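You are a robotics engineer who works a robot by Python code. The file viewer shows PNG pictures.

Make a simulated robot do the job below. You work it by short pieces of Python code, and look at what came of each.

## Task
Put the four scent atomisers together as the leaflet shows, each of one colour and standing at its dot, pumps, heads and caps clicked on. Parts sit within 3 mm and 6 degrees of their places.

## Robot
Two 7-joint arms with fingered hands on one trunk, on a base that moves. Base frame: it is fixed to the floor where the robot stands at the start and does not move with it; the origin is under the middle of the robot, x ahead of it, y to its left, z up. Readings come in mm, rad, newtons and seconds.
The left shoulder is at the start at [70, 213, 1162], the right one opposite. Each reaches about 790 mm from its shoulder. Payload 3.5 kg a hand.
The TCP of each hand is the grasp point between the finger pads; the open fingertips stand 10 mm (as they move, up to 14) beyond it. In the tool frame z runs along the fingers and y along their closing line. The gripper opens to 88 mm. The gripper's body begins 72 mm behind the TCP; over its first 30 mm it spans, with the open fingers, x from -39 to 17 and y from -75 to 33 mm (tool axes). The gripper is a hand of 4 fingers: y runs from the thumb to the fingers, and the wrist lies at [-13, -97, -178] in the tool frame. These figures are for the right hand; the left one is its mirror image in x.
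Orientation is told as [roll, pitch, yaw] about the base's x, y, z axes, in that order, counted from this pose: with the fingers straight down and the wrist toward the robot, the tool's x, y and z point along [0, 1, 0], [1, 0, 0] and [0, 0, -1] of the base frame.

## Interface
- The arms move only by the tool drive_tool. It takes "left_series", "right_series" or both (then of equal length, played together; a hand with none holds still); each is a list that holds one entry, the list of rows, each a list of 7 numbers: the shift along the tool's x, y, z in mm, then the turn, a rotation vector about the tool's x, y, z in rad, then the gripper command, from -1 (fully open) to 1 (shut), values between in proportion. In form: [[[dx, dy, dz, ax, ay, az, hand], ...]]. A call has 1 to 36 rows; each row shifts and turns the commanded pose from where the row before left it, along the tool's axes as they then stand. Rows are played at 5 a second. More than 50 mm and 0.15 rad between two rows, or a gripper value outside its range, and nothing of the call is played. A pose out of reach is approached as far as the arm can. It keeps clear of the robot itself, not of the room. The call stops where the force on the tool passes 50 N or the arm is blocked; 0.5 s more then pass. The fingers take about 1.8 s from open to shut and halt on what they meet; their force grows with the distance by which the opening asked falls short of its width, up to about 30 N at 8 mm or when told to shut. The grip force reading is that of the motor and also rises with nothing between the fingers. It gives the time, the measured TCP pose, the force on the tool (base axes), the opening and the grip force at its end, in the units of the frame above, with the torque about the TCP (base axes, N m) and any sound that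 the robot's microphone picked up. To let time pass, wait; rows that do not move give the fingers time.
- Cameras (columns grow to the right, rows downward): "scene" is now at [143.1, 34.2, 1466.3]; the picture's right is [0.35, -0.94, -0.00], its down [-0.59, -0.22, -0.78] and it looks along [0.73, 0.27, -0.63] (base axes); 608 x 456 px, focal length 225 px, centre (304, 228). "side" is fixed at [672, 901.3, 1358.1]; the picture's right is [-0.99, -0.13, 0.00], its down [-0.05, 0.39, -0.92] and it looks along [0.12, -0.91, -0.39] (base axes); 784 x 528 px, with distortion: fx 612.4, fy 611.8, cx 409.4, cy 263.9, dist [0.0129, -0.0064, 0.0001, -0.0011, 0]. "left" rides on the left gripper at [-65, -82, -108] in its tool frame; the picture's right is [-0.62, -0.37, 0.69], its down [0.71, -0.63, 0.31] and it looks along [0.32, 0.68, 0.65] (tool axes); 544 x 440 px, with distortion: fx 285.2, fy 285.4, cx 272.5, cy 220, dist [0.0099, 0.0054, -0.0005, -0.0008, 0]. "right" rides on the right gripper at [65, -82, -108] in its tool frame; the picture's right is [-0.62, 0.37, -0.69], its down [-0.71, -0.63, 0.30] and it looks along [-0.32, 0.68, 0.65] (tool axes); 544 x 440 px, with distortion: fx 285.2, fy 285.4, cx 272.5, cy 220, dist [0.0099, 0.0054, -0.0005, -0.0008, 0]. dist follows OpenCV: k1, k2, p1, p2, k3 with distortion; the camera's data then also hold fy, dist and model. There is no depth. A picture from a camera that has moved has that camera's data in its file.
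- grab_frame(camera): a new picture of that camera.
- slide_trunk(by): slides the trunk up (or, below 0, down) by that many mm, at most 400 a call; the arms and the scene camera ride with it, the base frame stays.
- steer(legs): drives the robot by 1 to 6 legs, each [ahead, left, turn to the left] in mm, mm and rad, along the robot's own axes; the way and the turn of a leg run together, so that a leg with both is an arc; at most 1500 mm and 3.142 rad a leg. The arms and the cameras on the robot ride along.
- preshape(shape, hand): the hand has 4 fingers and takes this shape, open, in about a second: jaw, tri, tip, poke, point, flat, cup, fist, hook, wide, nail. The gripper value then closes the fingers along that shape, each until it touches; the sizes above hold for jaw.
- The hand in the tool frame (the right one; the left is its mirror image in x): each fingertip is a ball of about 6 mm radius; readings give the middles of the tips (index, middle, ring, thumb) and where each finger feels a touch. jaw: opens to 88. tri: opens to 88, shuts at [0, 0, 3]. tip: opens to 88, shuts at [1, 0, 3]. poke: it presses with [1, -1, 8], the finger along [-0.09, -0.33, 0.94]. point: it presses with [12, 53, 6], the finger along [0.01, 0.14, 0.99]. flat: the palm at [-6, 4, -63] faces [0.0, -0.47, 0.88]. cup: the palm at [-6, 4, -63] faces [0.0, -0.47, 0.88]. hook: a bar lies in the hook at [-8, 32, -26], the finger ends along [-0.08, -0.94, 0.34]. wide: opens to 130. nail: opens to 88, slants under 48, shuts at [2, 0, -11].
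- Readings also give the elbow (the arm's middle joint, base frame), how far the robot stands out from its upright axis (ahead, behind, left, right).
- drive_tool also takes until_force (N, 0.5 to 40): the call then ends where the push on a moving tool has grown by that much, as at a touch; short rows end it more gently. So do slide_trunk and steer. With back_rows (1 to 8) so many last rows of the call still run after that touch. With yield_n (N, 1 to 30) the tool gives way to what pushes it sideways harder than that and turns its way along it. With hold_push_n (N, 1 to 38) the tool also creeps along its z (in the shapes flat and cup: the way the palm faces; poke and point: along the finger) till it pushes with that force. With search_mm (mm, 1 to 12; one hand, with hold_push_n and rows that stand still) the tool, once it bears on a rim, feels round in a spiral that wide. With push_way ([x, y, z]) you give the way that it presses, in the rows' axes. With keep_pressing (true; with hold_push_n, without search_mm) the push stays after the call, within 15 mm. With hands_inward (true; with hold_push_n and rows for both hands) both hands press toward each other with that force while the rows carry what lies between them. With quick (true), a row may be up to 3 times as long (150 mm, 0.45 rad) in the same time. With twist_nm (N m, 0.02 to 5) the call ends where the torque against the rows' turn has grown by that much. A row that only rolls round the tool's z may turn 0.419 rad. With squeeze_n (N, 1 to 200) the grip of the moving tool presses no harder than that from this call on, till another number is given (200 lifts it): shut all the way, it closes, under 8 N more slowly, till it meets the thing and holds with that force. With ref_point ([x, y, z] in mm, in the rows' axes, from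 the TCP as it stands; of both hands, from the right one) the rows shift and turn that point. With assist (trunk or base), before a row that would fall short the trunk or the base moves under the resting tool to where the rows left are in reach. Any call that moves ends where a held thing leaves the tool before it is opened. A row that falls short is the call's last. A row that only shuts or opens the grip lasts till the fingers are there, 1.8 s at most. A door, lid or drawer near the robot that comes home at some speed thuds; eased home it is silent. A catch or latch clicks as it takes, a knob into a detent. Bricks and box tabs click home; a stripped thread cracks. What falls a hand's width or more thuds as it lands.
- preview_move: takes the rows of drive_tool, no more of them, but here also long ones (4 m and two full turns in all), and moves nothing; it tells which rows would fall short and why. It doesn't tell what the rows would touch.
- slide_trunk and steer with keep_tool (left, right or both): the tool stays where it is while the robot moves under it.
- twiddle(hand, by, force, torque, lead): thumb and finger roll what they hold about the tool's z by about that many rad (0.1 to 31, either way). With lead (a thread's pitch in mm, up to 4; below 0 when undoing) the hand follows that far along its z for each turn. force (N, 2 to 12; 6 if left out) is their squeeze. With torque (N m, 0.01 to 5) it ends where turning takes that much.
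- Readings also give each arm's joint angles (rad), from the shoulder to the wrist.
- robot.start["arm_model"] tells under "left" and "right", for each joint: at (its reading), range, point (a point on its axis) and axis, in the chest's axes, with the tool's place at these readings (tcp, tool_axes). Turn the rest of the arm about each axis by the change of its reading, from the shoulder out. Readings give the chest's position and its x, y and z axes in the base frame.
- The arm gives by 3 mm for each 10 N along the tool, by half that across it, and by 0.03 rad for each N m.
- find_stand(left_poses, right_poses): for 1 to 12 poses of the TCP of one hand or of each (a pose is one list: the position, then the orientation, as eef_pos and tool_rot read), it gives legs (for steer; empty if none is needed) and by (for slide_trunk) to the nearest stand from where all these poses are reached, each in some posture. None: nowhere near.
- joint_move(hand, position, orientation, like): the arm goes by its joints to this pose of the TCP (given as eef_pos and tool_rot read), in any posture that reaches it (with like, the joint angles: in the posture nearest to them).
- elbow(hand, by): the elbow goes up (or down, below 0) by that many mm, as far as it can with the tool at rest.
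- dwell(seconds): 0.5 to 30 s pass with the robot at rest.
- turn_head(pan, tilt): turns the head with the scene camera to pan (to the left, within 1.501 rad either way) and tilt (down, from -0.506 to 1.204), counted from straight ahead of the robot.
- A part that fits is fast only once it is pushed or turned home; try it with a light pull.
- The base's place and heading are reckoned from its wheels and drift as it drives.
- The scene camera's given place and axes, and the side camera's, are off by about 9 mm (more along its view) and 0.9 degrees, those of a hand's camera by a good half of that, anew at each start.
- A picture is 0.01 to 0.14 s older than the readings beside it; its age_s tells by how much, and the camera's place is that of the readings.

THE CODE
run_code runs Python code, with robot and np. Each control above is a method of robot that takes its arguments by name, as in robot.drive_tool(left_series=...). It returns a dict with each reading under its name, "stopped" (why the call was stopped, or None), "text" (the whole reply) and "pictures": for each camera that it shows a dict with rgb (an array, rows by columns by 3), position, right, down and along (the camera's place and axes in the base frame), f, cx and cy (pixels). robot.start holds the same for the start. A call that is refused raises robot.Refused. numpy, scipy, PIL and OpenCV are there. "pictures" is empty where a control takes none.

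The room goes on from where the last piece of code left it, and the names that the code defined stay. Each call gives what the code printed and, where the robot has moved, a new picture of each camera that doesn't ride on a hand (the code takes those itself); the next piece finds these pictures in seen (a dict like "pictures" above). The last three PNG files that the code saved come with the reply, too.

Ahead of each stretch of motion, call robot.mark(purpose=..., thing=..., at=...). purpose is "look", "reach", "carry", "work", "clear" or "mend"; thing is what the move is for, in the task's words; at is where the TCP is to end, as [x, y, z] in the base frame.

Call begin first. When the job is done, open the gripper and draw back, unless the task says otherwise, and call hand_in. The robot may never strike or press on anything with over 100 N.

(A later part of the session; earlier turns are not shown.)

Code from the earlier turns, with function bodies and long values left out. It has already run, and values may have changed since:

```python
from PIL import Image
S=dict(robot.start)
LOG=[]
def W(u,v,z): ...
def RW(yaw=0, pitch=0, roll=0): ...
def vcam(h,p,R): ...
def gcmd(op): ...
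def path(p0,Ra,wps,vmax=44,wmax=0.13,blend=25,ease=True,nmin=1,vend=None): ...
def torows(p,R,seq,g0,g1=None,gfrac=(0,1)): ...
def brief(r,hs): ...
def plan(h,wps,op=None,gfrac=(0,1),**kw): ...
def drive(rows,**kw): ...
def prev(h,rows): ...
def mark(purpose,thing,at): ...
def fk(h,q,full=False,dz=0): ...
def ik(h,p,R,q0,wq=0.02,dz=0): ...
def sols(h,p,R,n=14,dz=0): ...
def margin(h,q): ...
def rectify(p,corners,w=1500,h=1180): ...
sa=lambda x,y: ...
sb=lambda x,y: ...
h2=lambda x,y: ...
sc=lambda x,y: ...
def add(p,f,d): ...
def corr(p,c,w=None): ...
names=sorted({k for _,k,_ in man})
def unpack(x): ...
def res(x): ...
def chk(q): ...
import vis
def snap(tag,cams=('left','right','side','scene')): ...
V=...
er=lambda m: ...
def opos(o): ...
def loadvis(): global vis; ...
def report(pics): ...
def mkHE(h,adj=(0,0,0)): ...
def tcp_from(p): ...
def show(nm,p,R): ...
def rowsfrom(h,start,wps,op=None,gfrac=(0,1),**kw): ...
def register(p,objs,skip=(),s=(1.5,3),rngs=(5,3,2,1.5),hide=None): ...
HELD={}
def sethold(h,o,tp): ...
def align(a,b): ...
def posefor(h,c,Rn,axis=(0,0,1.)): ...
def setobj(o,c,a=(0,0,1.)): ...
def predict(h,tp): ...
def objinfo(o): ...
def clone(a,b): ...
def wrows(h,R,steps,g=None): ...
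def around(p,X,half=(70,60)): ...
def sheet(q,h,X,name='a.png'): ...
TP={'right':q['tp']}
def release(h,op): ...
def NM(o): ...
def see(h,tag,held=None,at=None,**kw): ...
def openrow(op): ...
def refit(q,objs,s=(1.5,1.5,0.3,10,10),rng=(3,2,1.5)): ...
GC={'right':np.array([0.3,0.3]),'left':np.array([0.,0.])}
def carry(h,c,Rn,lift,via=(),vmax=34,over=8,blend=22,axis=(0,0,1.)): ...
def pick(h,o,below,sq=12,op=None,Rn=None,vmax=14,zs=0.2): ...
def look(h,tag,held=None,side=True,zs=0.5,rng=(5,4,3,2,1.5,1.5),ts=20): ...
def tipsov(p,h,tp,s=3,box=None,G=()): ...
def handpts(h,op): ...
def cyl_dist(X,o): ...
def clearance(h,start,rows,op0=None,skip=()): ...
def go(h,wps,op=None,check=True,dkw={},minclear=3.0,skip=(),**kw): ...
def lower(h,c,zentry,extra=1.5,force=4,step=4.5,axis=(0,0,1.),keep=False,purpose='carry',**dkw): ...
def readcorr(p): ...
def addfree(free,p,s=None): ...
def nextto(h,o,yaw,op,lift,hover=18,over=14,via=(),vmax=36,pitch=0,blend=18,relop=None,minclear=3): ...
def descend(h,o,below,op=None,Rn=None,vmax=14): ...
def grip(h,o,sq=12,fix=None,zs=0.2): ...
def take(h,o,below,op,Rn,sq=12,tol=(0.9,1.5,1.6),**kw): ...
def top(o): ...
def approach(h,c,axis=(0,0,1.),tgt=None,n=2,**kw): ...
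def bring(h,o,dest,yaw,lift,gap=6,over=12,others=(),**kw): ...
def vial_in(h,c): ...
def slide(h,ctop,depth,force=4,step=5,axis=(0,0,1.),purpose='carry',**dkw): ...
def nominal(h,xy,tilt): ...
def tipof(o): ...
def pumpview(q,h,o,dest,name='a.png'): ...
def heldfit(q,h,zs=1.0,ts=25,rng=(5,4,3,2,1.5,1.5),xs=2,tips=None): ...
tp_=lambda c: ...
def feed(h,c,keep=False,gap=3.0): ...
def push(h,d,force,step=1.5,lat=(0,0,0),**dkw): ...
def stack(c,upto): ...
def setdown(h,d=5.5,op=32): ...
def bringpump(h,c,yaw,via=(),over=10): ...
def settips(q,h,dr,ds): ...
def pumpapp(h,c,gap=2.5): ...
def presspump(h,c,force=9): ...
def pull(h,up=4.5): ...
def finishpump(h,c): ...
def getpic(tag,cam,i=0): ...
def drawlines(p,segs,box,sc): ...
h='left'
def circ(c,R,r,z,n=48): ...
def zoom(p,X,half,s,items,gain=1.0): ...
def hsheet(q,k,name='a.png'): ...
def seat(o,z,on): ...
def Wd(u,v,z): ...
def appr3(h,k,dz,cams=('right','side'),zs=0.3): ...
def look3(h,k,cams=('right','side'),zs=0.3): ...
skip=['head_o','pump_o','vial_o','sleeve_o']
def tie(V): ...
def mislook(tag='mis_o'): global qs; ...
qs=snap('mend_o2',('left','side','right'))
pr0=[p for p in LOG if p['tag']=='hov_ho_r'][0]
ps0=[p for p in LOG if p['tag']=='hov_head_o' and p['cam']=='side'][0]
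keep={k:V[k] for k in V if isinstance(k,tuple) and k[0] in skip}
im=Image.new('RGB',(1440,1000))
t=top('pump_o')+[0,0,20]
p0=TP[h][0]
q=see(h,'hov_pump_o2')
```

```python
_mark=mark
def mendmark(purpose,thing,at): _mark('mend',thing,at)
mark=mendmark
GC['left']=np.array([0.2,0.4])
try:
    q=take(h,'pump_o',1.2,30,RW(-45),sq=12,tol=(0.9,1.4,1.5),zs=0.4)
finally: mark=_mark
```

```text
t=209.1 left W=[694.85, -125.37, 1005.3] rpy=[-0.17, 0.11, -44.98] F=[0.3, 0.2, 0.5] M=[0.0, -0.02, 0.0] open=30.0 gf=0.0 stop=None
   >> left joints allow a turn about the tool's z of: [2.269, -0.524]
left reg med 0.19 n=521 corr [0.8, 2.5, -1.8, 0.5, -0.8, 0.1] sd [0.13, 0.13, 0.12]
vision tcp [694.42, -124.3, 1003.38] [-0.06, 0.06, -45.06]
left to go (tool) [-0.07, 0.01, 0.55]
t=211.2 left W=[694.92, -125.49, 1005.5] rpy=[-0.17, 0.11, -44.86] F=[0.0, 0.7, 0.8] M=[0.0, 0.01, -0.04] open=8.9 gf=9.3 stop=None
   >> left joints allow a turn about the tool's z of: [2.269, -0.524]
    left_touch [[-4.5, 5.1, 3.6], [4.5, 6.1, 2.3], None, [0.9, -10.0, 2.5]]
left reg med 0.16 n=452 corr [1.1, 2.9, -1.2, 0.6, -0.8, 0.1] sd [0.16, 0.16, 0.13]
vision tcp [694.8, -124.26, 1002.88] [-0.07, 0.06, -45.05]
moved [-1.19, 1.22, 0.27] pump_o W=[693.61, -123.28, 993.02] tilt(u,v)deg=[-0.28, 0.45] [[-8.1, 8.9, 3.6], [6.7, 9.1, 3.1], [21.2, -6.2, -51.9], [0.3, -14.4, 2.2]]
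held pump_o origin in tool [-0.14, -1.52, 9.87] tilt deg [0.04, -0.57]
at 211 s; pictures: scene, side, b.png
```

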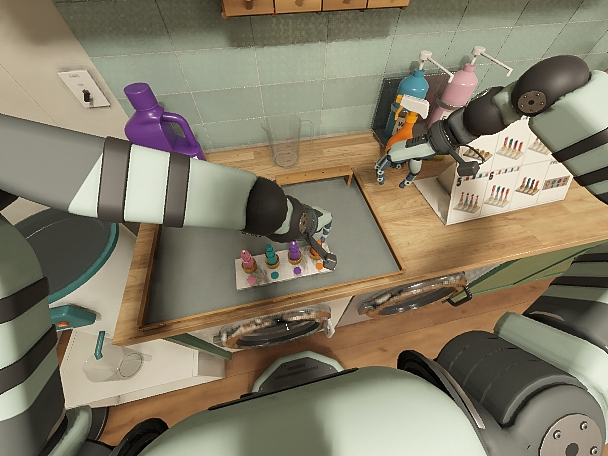

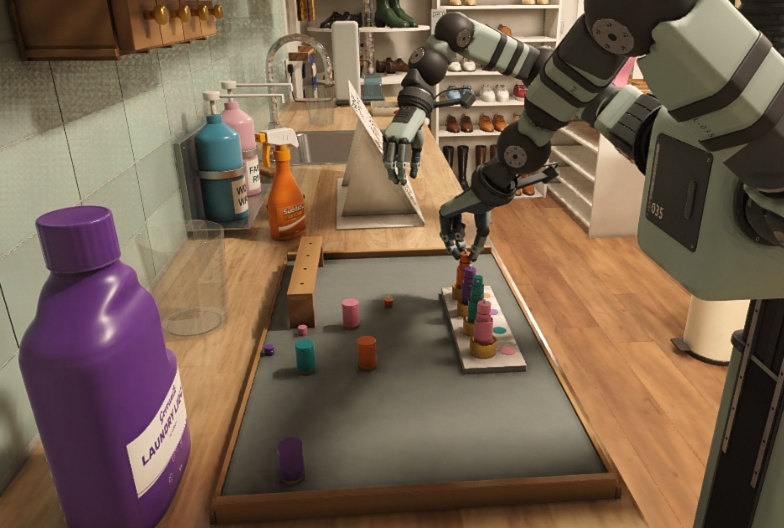

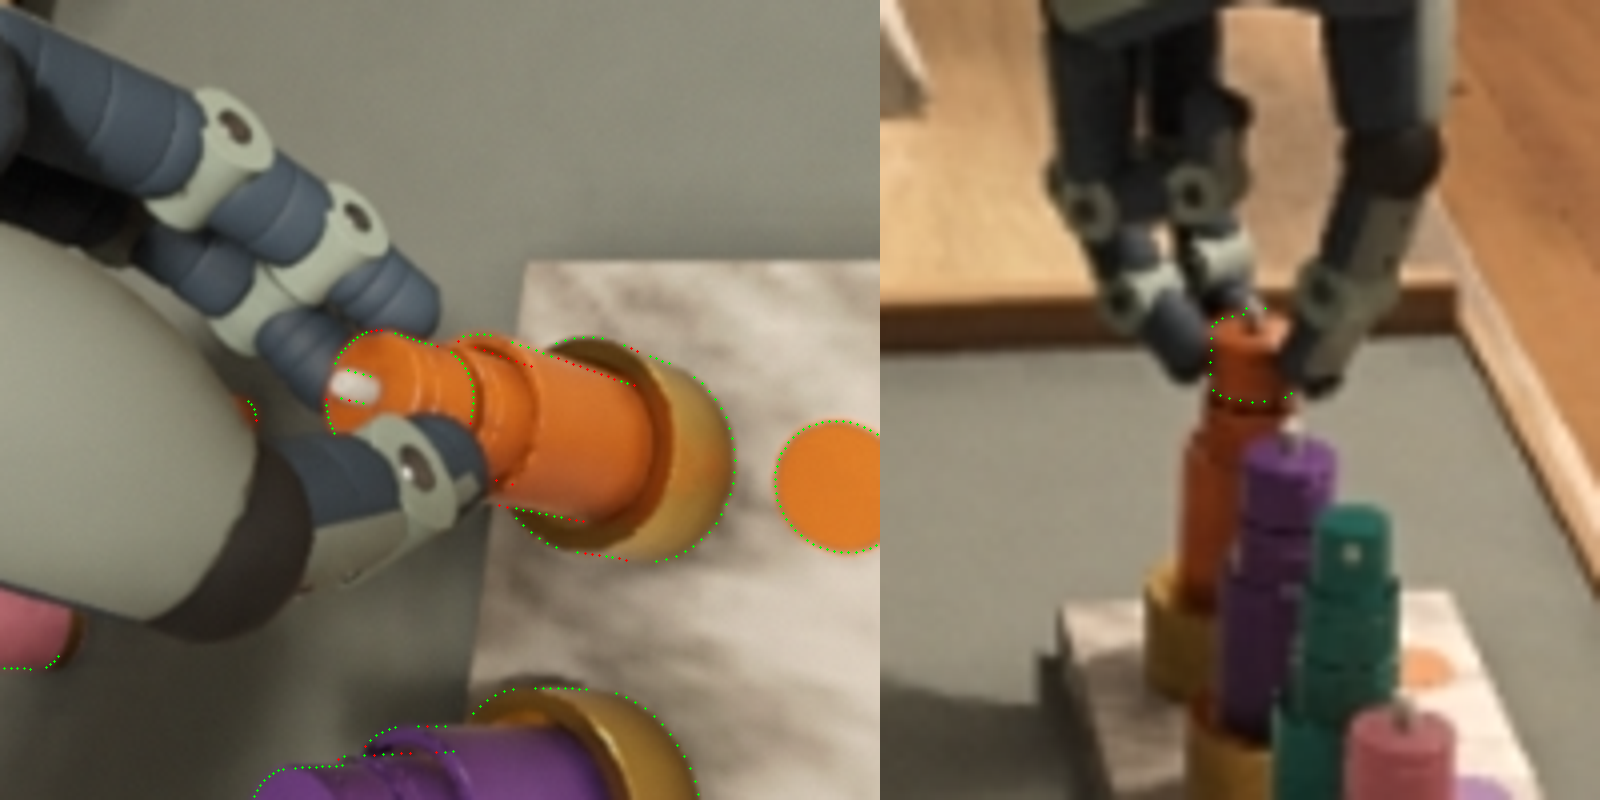

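```python
mark('mend',NM('pump_o'),TP[h][0]+Wd(1.7,-1.0,-1.4))
r=push(h,5.4,10,step=1.35,lat=Wd(1.7,-1.0,0))
q=see(h,'push_pump_o2','pump_o',at=top('pump_o'),zs=1.0,ts=10)
```

```text
t=212.5 left W=[695.37, -127.13, 1001.4] rpy=[-0.23, -0.17, -44.86] F=[-0.2, 0.7, 5.1] M=[-0.02, -0.02, -0.01] open=8.8 gf=12.3 stop=None
   >> left joints allow a turn about the tool's z of: [2.269, -0.524] | heard: snap
    left_touch [[-5.6, 4.9, 3.1], [6.1, 6.5, 3.1], None, [-0.4, -9.1, 2.7]]
left reg med 0.16 n=436 corr [-0.1, 3.3, -0.2, 0.6, -1.8, 0.2] sd [0.15, 0.15, 0.13]
vision tcp [696.69, -125.72, 999.81] [-0.14, -0.08, -45.05]
pred pump_o W=[695.51, -124.76, 989.95] tilt(u,v)deg=[-0.33, 0.58]
fit  pump_o W=[695.8, -124.38, 991.29] tilt(u,v)deg=[-0.37, 0.53] med 0.11 [33, 11] sd [0.4, 0.11, 0.39, 8.65, 9.9]
at 213 s; pictures: scene, side, a.png
```

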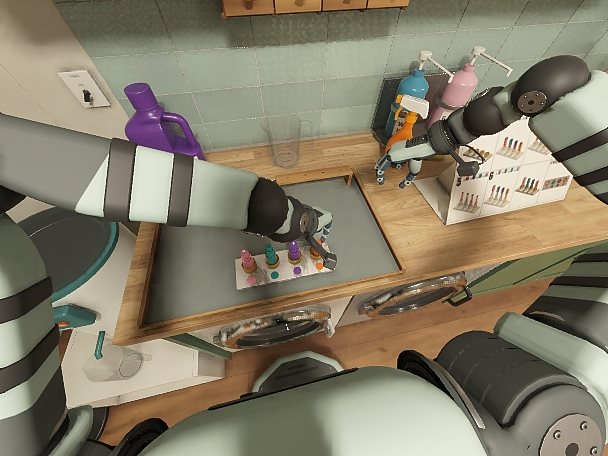

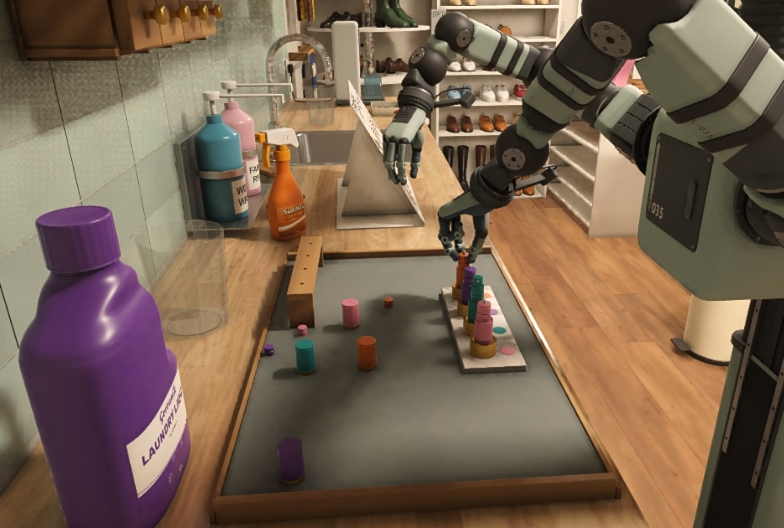

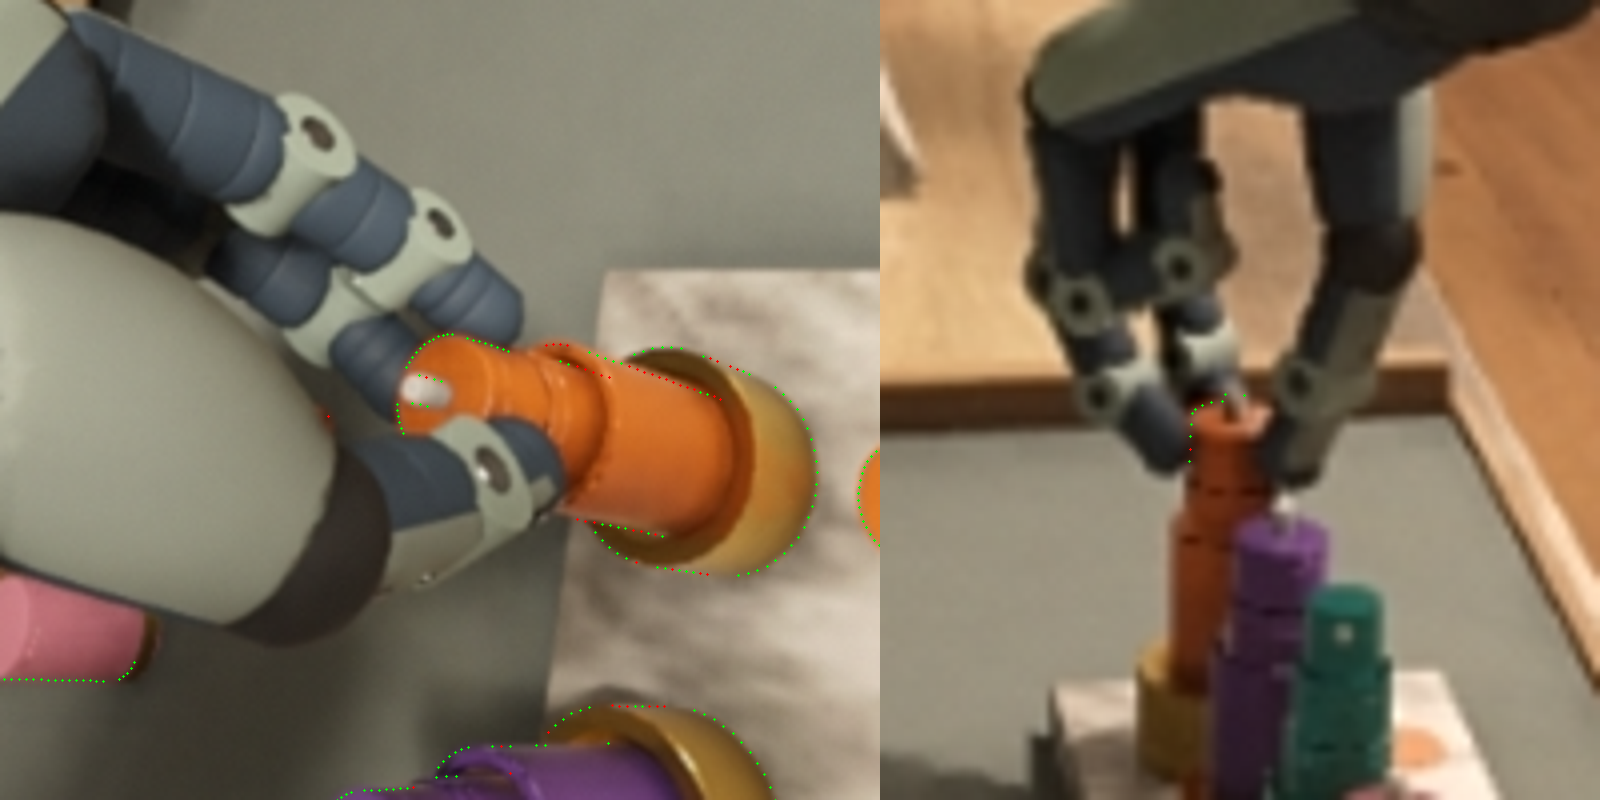

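```python
sethold(h,'pump_o',TP[h]);HELD[h]['c'][2]=9.5
q=pull(h,4.0)
```

```text
held pump_o origin in tool [0.34, -1.58, 8.52] tilt deg [-0.03, -0.56]
t=213.3 left W=[694.94, -126.31, 1006.1] rpy=[-0.17, 0.17, -44.98] F=[0.7, -0.1, 0.2] M=[0.01, 0.01, 0.01] open=8.5 gf=12.0 stop=None
   >> left joints allow a turn about the tool's z of: [2.269, -0.524]
    left_touch [[-4.3, 4.7, 2.4], [5.7, 6.3, 2.8], None, [-0.3, -8.3, 2.1]]
left reg med 0.15 n=450 corr [1.7, 2.0, -1.0, -0.5, -0.6, 0.4] sd [0.16, 0.15, 0.13]
vision tcp [696.05, -125.38, 1004.1] [-0.09, 0.09, -45.06]
pred pump_o W=[695.15, -124.02, 994.6] tilt(u,v)deg=[-0.29, 0.37]
fit  pump_o W=[695.14, -124.06, 994.76] tilt(u,v)deg=[-0.31, 0.29] med 0.19 [44, 15] sd [0.34, 0.11, 0.35, 8.71, 9.86]
at 213 s; pictures: scene, side, b.png
```

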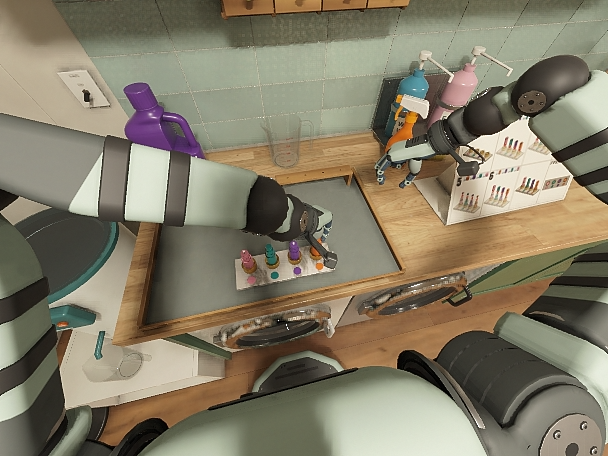

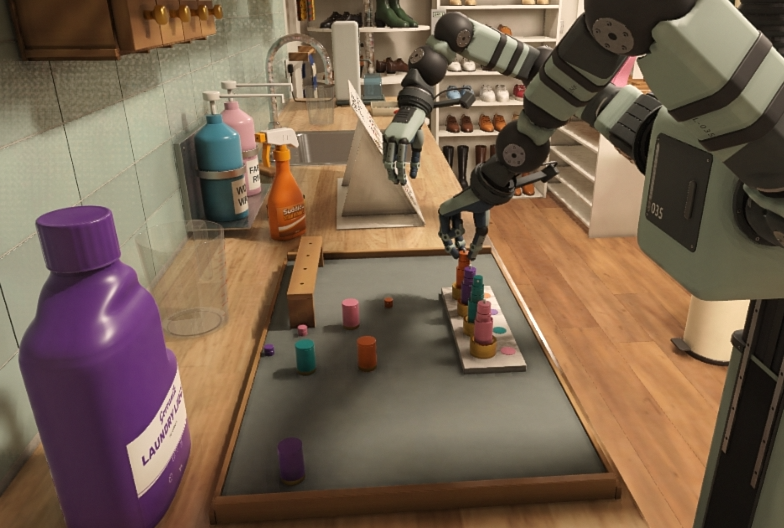

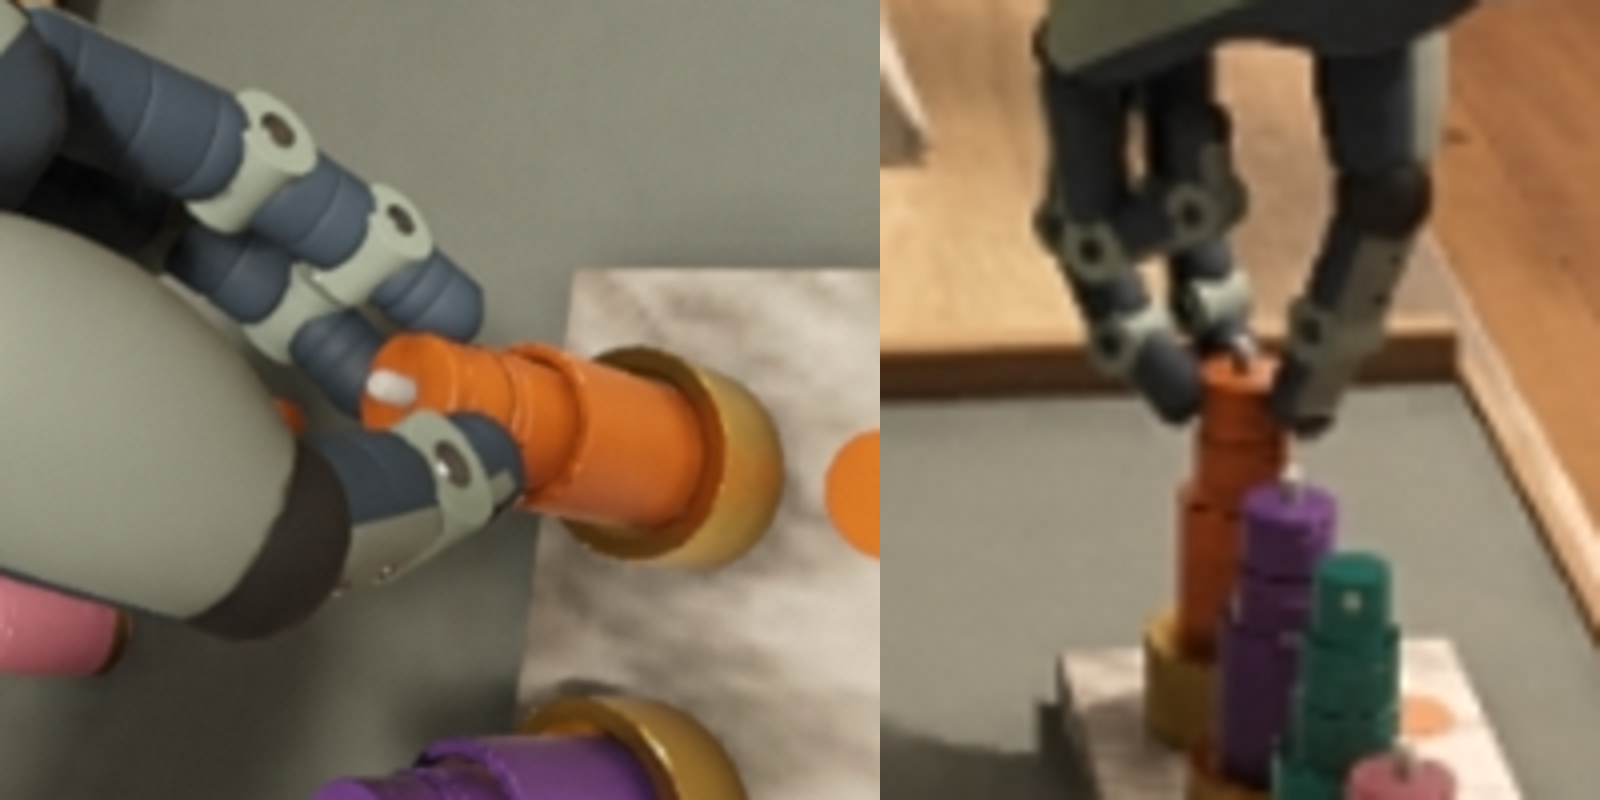

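```python
setdown(h,4.8,30)
setobj('pump_o',W(695.3,-124.2,991.5));setobj('vial_o',W(695.3,-124.2,934.7));setobj('sleeve_o',W(695.4,-124.2,931.02))
q=nextto(h,'head_o',-45,24,lift=30,hover=18,over=25,via=[(W(775,-122,1025),None)],vmax=40)
q['right']=snap('x',('right',))['right'];register(q['right'],names,['head_o'])
refit(q,['head_o'],s=(1,1,0.05,0.5,0.5));sheet(q,h,opos('head_o')+[0,0,10])
ps=[p for p in LOG if p['cam']=='left' and p['tag'] in('pre_head_t','pre_head_o','grip_head_t','grip_head_o')]
im=Image.new('RGB',(1400,1400))
for i,p in enumerate(ps):
    print(p['tag'],p['S']['left_fingertips'],p['S']['left_opening'])
    im.paste(Image.fromarray((np.clip(np.asarray(p['rgb'],float)/255*1.3,0,1)**0.8*255).astype(np.uint8)).crop((240,220,340,320)).resize((700,700),Image.BICUBIC),(700*(i%2),700*(i//2)))
im.save('b.png')
```

```text
t=214.6 left W=[694.89, -127.02, 1002.3] rpy=[-0.17, 0.06, -44.98] F=[-0.2, -0.7, 3.1] M=[-0.02, -0.01, -0.02] open=8.5 gf=11.8 stop=stopped in row 2 (left hand): the force on the tool changed by as much as was asked; the commanded pose now lies on the row's line, as far along as the tool got
   >> left joints allow a turn about the tool's z of: [2.269, -0.524] | stopped in row 2 (left hand): the force on the tool changed by as much as was asked; the commanded pose now lies on the row's line, as far along as the tool got
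    left_touch [[-4.6, 4.6, 4.1], [5.3, 5.8, 2.7], None, [-0.9, -9.1, 1.5]]
t=216.0 left W=[696.26, -126.82, 1002.4] rpy=[-0.17, 0.17, -45.09] F=[-0.8, -0.2, -0.2] M=[0.0, -0.02, -0.05] open=29.9 gf=0.1 stop=None
   >> left joints allow a turn about the tool's z of: [2.269, -0.524]
clear [(5.0, 'pump_o', 1), (7.8, 'vial_o', 1), (12.6, 'head_o', 7), (15.9, 'sleeve_o', 1)]
t=217.8 left W=[812.46, -122.08, 951.2] rpy=[-0.06, -0.11, -44.98] F=[1.1, -0.4, -0.3] M=[-0.02, -0.01, 0.0] open=23.9 gf=0.0 stop=None
   >> left joints allow a turn about the tool's z of: [1.745, -0.873]
left reg med 0.14 n=155 corr [-0.1, 1.3, -0.3, -0.7, -3.4, 1.5] sd [0.39, 0.39, 0.39]
vision tcp [813.73, -121.11, 949.36] [0.25, 0.03, -44.99]
target     [812.65, -120.88, 950.31] [0.0, 0.0, -45.0]
right reg med 0.17 n=235 corr [0.7, 0.2, 0.6, 0.1, -1.6, 1.8] sd [0.39, 0.38, 0.35]
refit head_o W=[812.76, -120.92, 920.97] tilt(u,v)deg=[0.0, -0.0] [51, 22, 25]
pre_head_t [[-7.1, 17.7, 3.5], [7.4, 19.0, 3.3], [21.2, -6.3, -47.3], [0.5, -18.6, 2.6]] 24.7
grip_head_t [[-8.4, 8.5, 4.2], [6.7, 10.0, 4.0], [21.6, -5.7, -52.7], [-1.0, -7.3, 2.0]] 3.5
pre_head_o [[-6.4, 19.2, 4.4], [6.9, 18.2, 3.2], [21.7, -5.6, -47.0], [-0.6, -20.0, 3.5]] 24.9
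grip_head_o [[-6.9, 3.3, 3.0], [8.0, 10.4, 3.8], [20.9, -6.4, -51.8], [-1.5, -7.7, 0.9]] 4.7
at 218 s; pictures: scene, side, a.png, b.png
```

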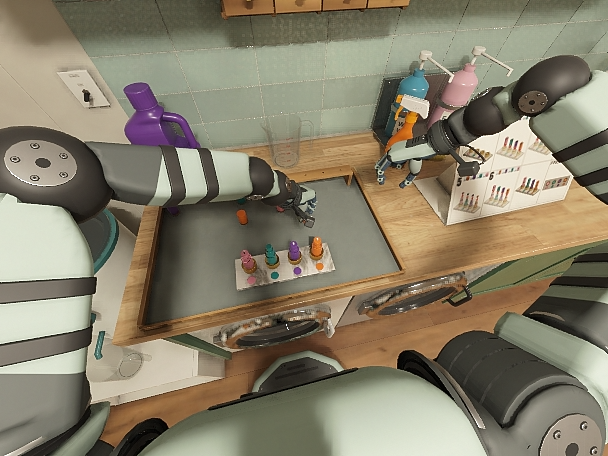

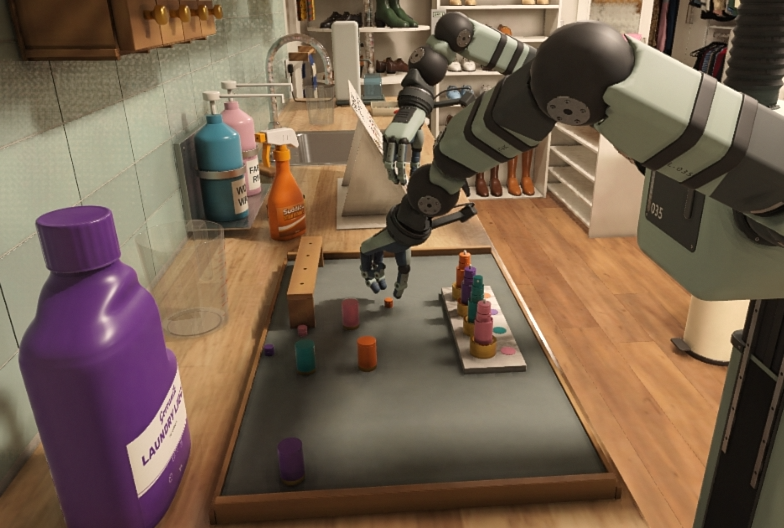

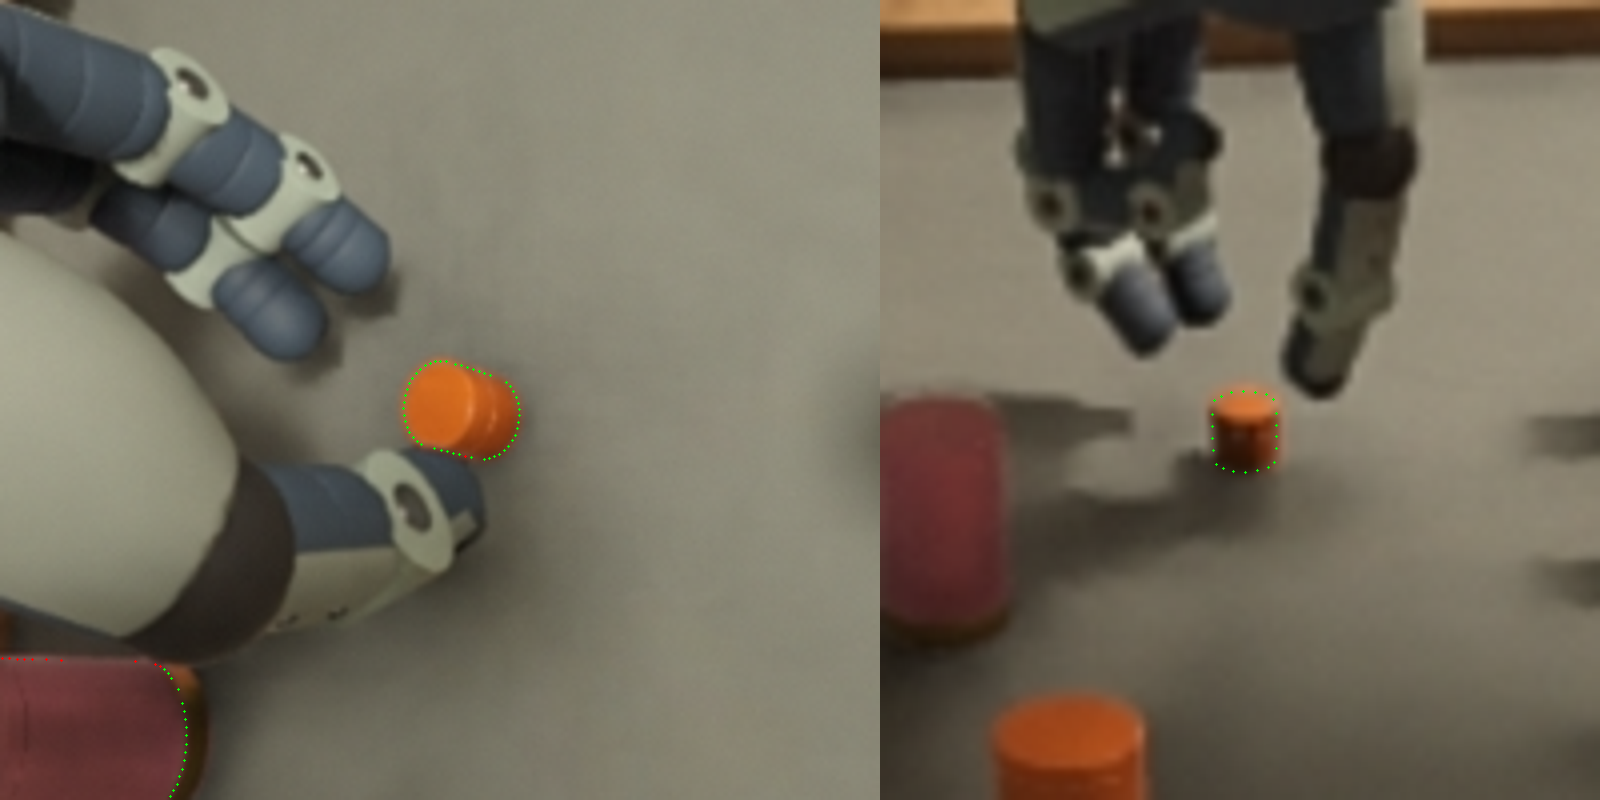

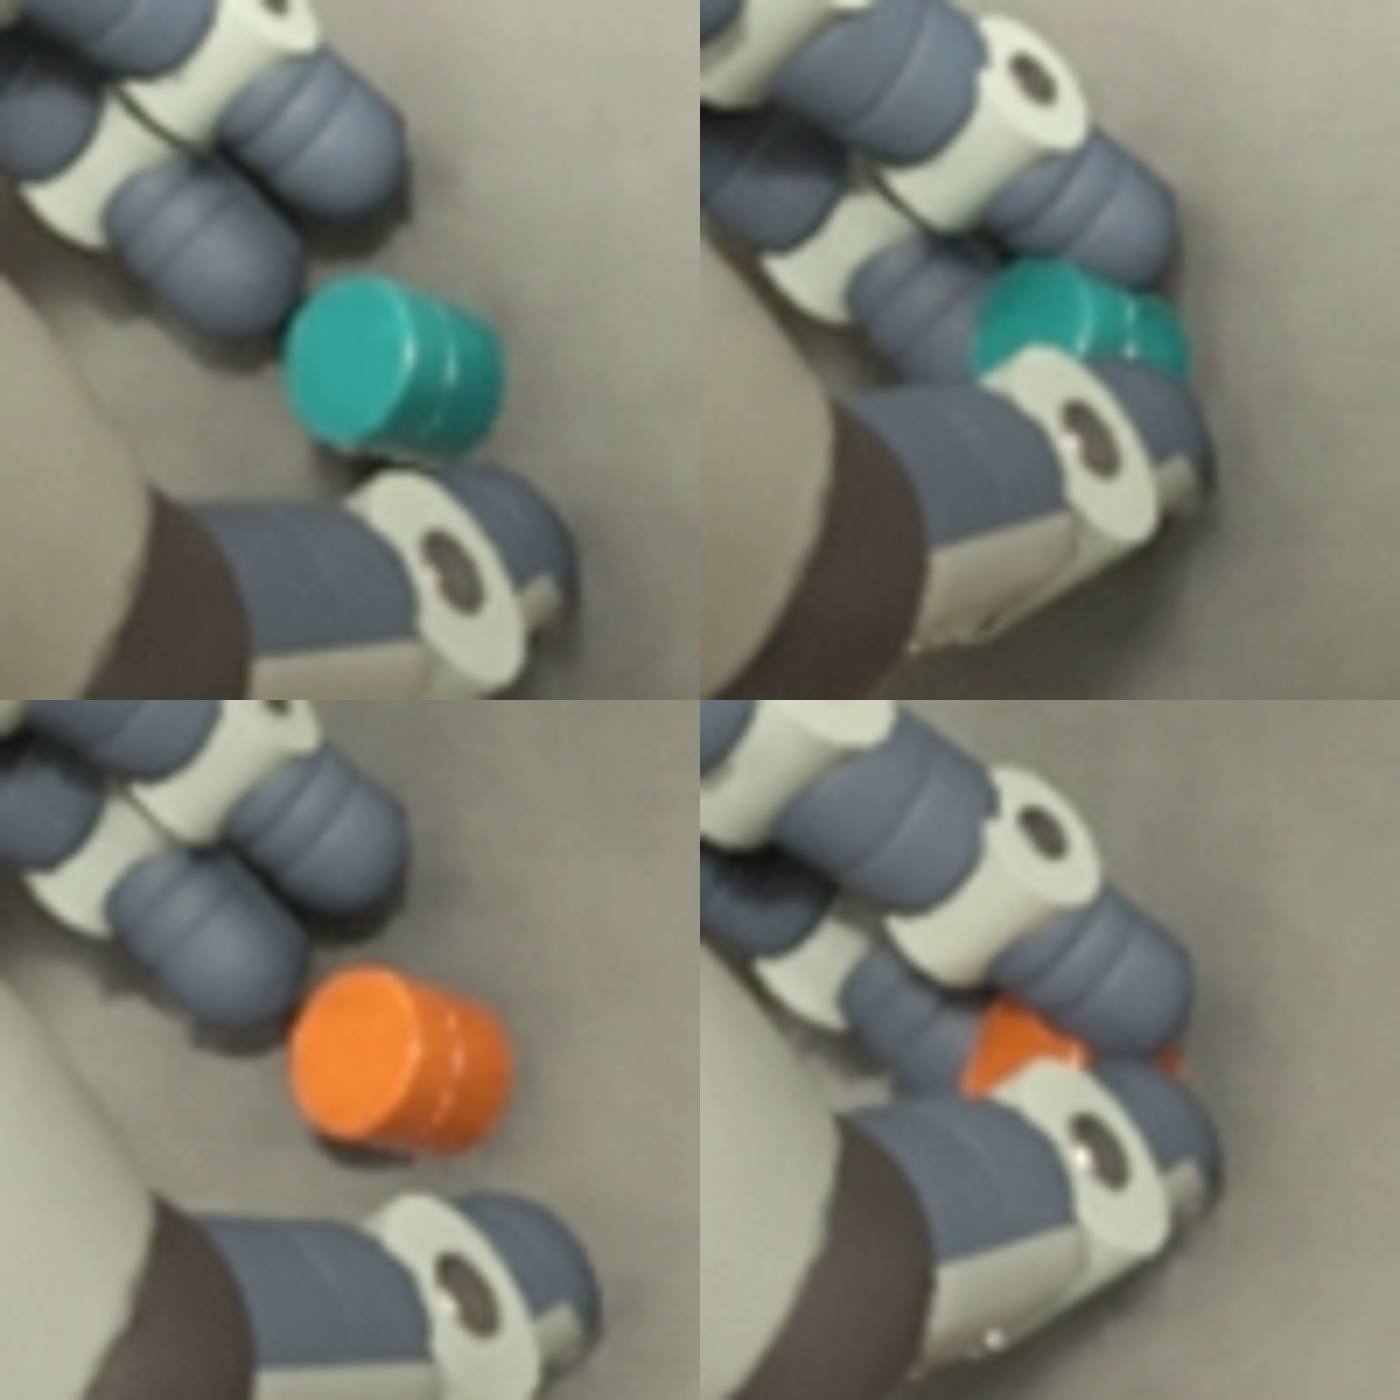

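```python
def prelook(h,o_,t,useright=True):
    q=snap('pre_'+o_,('left','side','right') if useright else ('left','side'))
    if useright: register(q['right'],names,[])
    q['G']=register(q['left'],names,[]);q['tp']=TP[h]=tcp_from(q['left'])
    loc=TP[h][1].T@(opos(o_)+[0,0,V['he_h']-3]-TP[h][0]);print('part in tool (3 below top)',np.round(loc,2).tolist());show('tcp',*TP[h])
    return q,loc
def gripsheet(q,name='b.png'):
    a=Image.fromarray((np.clip(np.asarray(q['left']['rgb'],float)/255*1.3,0,1)**0.8*255).astype(np.uint8)).crop((240,220,340,320)).resize((700,700),Image.BICUBIC)
    b=zoom(q['side'],TP['left'][0]-[0,0,4],(22,22),16,[],1.4)
    im=Image.new('RGB',(1404,704));im.paste(a,(0,0));im.paste(b,(700,0));im.save(name)
GC['left']=np.array([0.0,0.0])
q,e=descend(h,'head_o',0.6,24,RW(-45))
q,loc=prelook(h,'head_o',None);gripsheet(q);print(S['left_fingertips'])
```

```text
t=218.6 left W=[810.92, -121.63, 935.5] rpy=[-0.06, -0.06, -44.98] F=[-0.2, -0.3, 0.0] M=[0.0, 0.0, -0.01] open=23.8 gf=0.0 stop=None
   >> left joints allow a turn about the tool's z of: [1.745, -0.873]
left reg med 0.19 n=157 corr [0.8, 2.4, -0.9, -4.2, -2.3, 2.5] sd [0.38, 0.36, 0.4]
vision tcp [812.24, -120.01, 933.03] [0.27, 0.01, -44.92]
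left to go (tool) [-0.28, 1.01, 1.31]
right reg med 0.16 n=261 corr [0.8, 0.3, 0.4, 0.0, -1.3, 1.7] sd [0.37, 0.39, 0.31]
left reg med 0.17 n=154 corr [1.0, 2.4, -0.7, -4.5, -3.0, 2.7] sd [0.39, 0.36, 0.41]
part in tool (3 below top) [-0.37, 0.9, 3.53]
tcp [812.37, -120.04, 932.85] [0.3, 0.0, -44.9]
[[-5.9, 17.9, 3.7], [7.1, 17.4, 3.6], [21.0, -5.9, -46.7], [-0.1, -17.7, 2.0]]
at 219 s; pictures: scene, side, b.png
```

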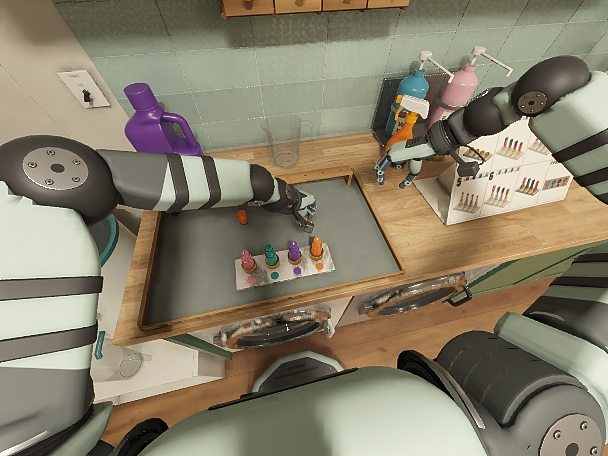

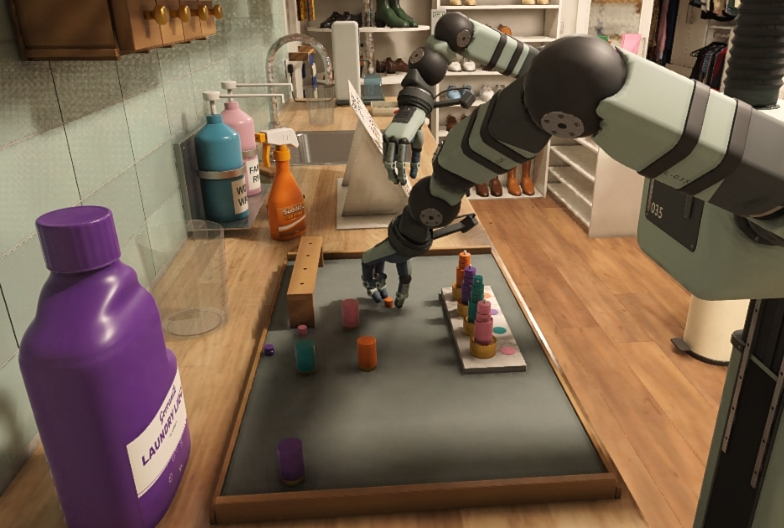

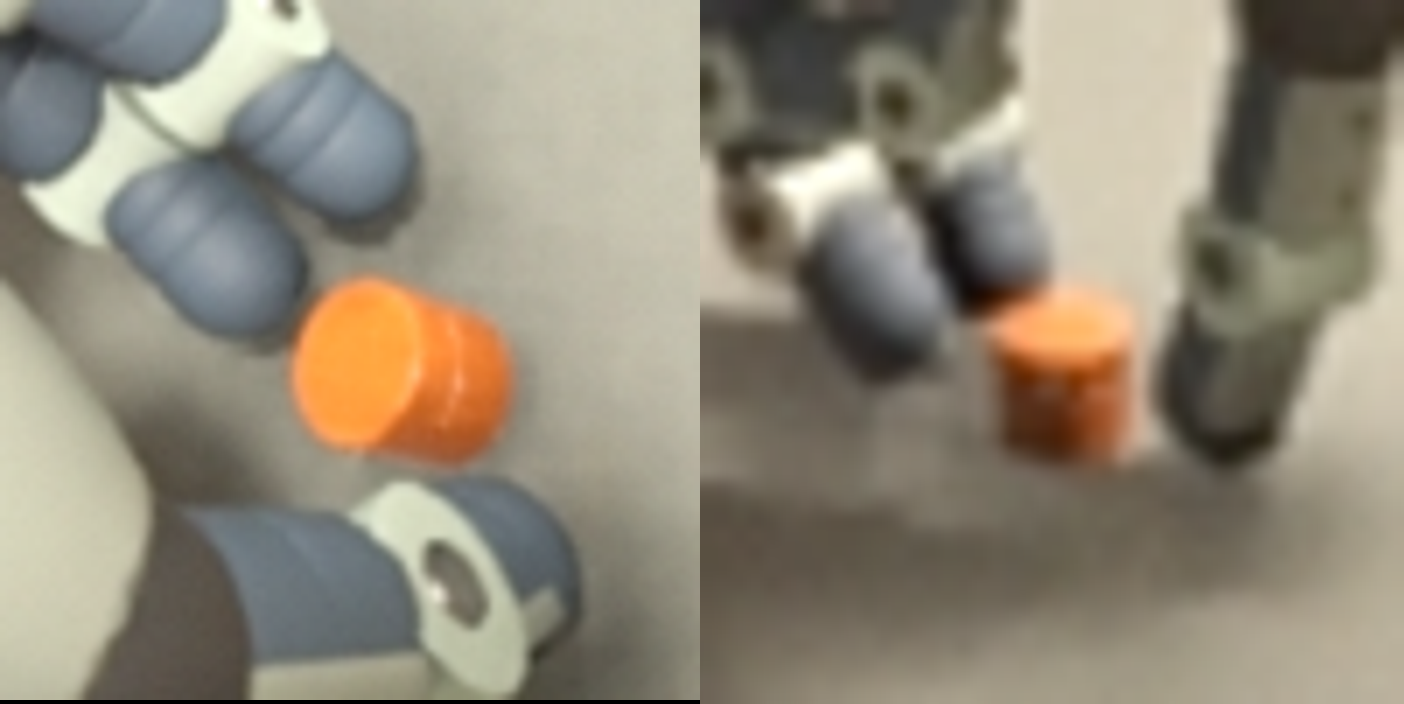

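```python
q=grip(h,'head_o',7,fix=[-0.3,0.9,1.1]);gripsheet(q)
```

```text
t=220.5 left W=[812.21, -120.9, 934.5] rpy=[-0.06, -0.11, -44.98] F=[-0.2, -0.5, 0.8] M=[0.0, 0.03, -0.01] open=5.3 gf=6.8 stop=None
   >> left joints allow a turn about the tool's z of: [1.745, -0.873]
    left_touch [[-3.9, 4.4, 3.8], [5.5, 5.8, 2.9], None, [0.6, -6.2, 2.2]]
left reg med 0.28 n=105 corr [-0.2, 3.2, 1.1, -3.5, -2.9, 0.3] sd [0.48, 0.56, 0.97]
vision tcp [812.71, -120.41, 931.69] [0.13, -0.0, -44.94]
moved [0.34, 0.7, 0.08] head_o W=[813.1, -120.22, 921.04] tilt(u,v)deg=[0.25, 0.23] [[-8.3, 7.9, 3.7], [6.8, 9.1, 2.3], [20.6, -6.1, -50.0], [0.1, -10.1, 1.7]]
held head_o origin in tool [0.39, 0.14, 10.64] tilt deg [0.47, 0.02]
at 220 s; pictures: scene, side, b.png
```

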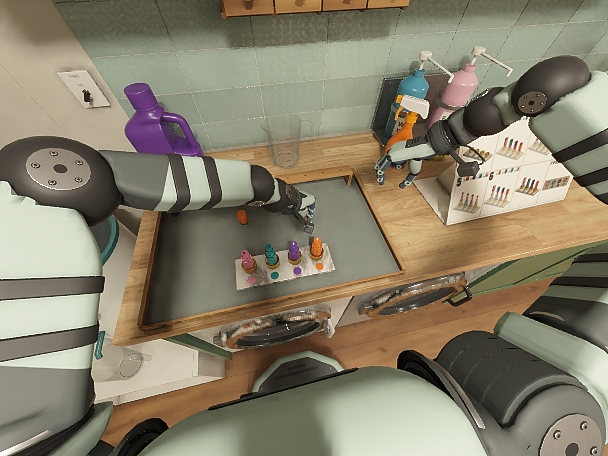

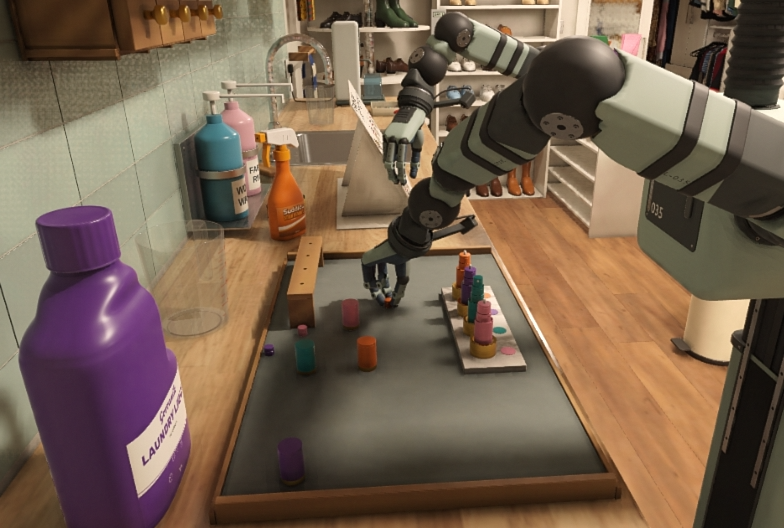

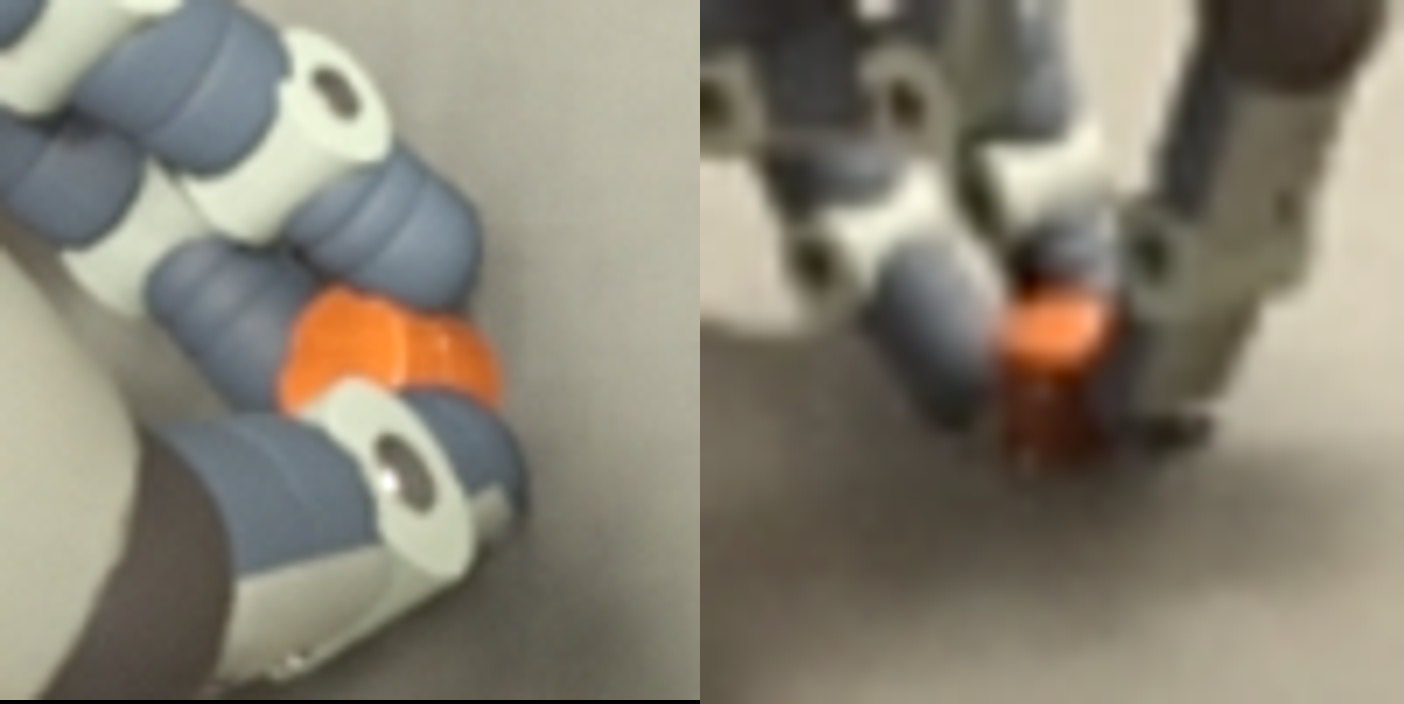

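```python
q=bring(h,'head_o','pump_o',-45,lift=85,gap=11.5,over=16,via=[(W(755,-123,1040),None)])
print(S['left_fingertips']);hsheet(q,'o','b.png')
```

```text
clear [(6.8, 'pump_o', 8), (15.8, 'vial_o', 8), (34.0, 'sleeve_o', 8), (40.1, 'pump_u', 8)]
t=222.6 left W=[694.54, -127.66, 1025.8] rpy=[-0.06, -0.11, -44.98] F=[0.1, 0.2, -0.2] M=[-0.01, -0.03, -0.02] open=5.7 gf=5.1 stop=None
   >> left joints allow a turn about the tool's z of: [2.269, -0.524]
    left_touch [[-4.2, 3.6, 3.0], [4.9, 5.7, 3.6], None, [0.8, -5.5, 2.2]]
target     [694.86, -124.43, 1024.94] [0.47, -0.02, -45.0]
left reg med 0.15 n=446 corr [-0.7, 0.9, -2.4, -0.9, -2.5, 1.1] sd [0.19, 0.19, 0.16]
vision tcp [695.73, -125.96, 1024.43] [0.12, -0.05, -45.0]
pred head_o W=[696.12, -125.77, 1013.79] tilt(u,v)deg=[0.22, 0.27]
fit  head_o W=[695.9, -125.43, 1013.87] tilt(u,v)deg=[0.46, 0.52] med 0.30 [32, 21] sd [0.3, 0.14, 0.27, 16.62, 19.6]
off target [0.6, -1.23, -0.43]
refit pump_o W=[694.91, -123.64, 991.5] tilt(u,v)deg=[-0.01, -0.0] [18, 10]
fit  head_o W=[695.92, -125.38, 1013.84] tilt(u,v)deg=[0.46, 0.58] med 0.31 [32, 21] sd [0.3, 0.14, 0.28, 16.63, 19.6]
off [1.02, -1.74, 11.04]
[[-8.0, 5.7, 3.5], [7.5, 9.3, 3.8], [21.0, -4.7, -53.6], [-0.3, -11.8, 3.0]]
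at 223 s; pictures: scene, side, a.png, b.png
```

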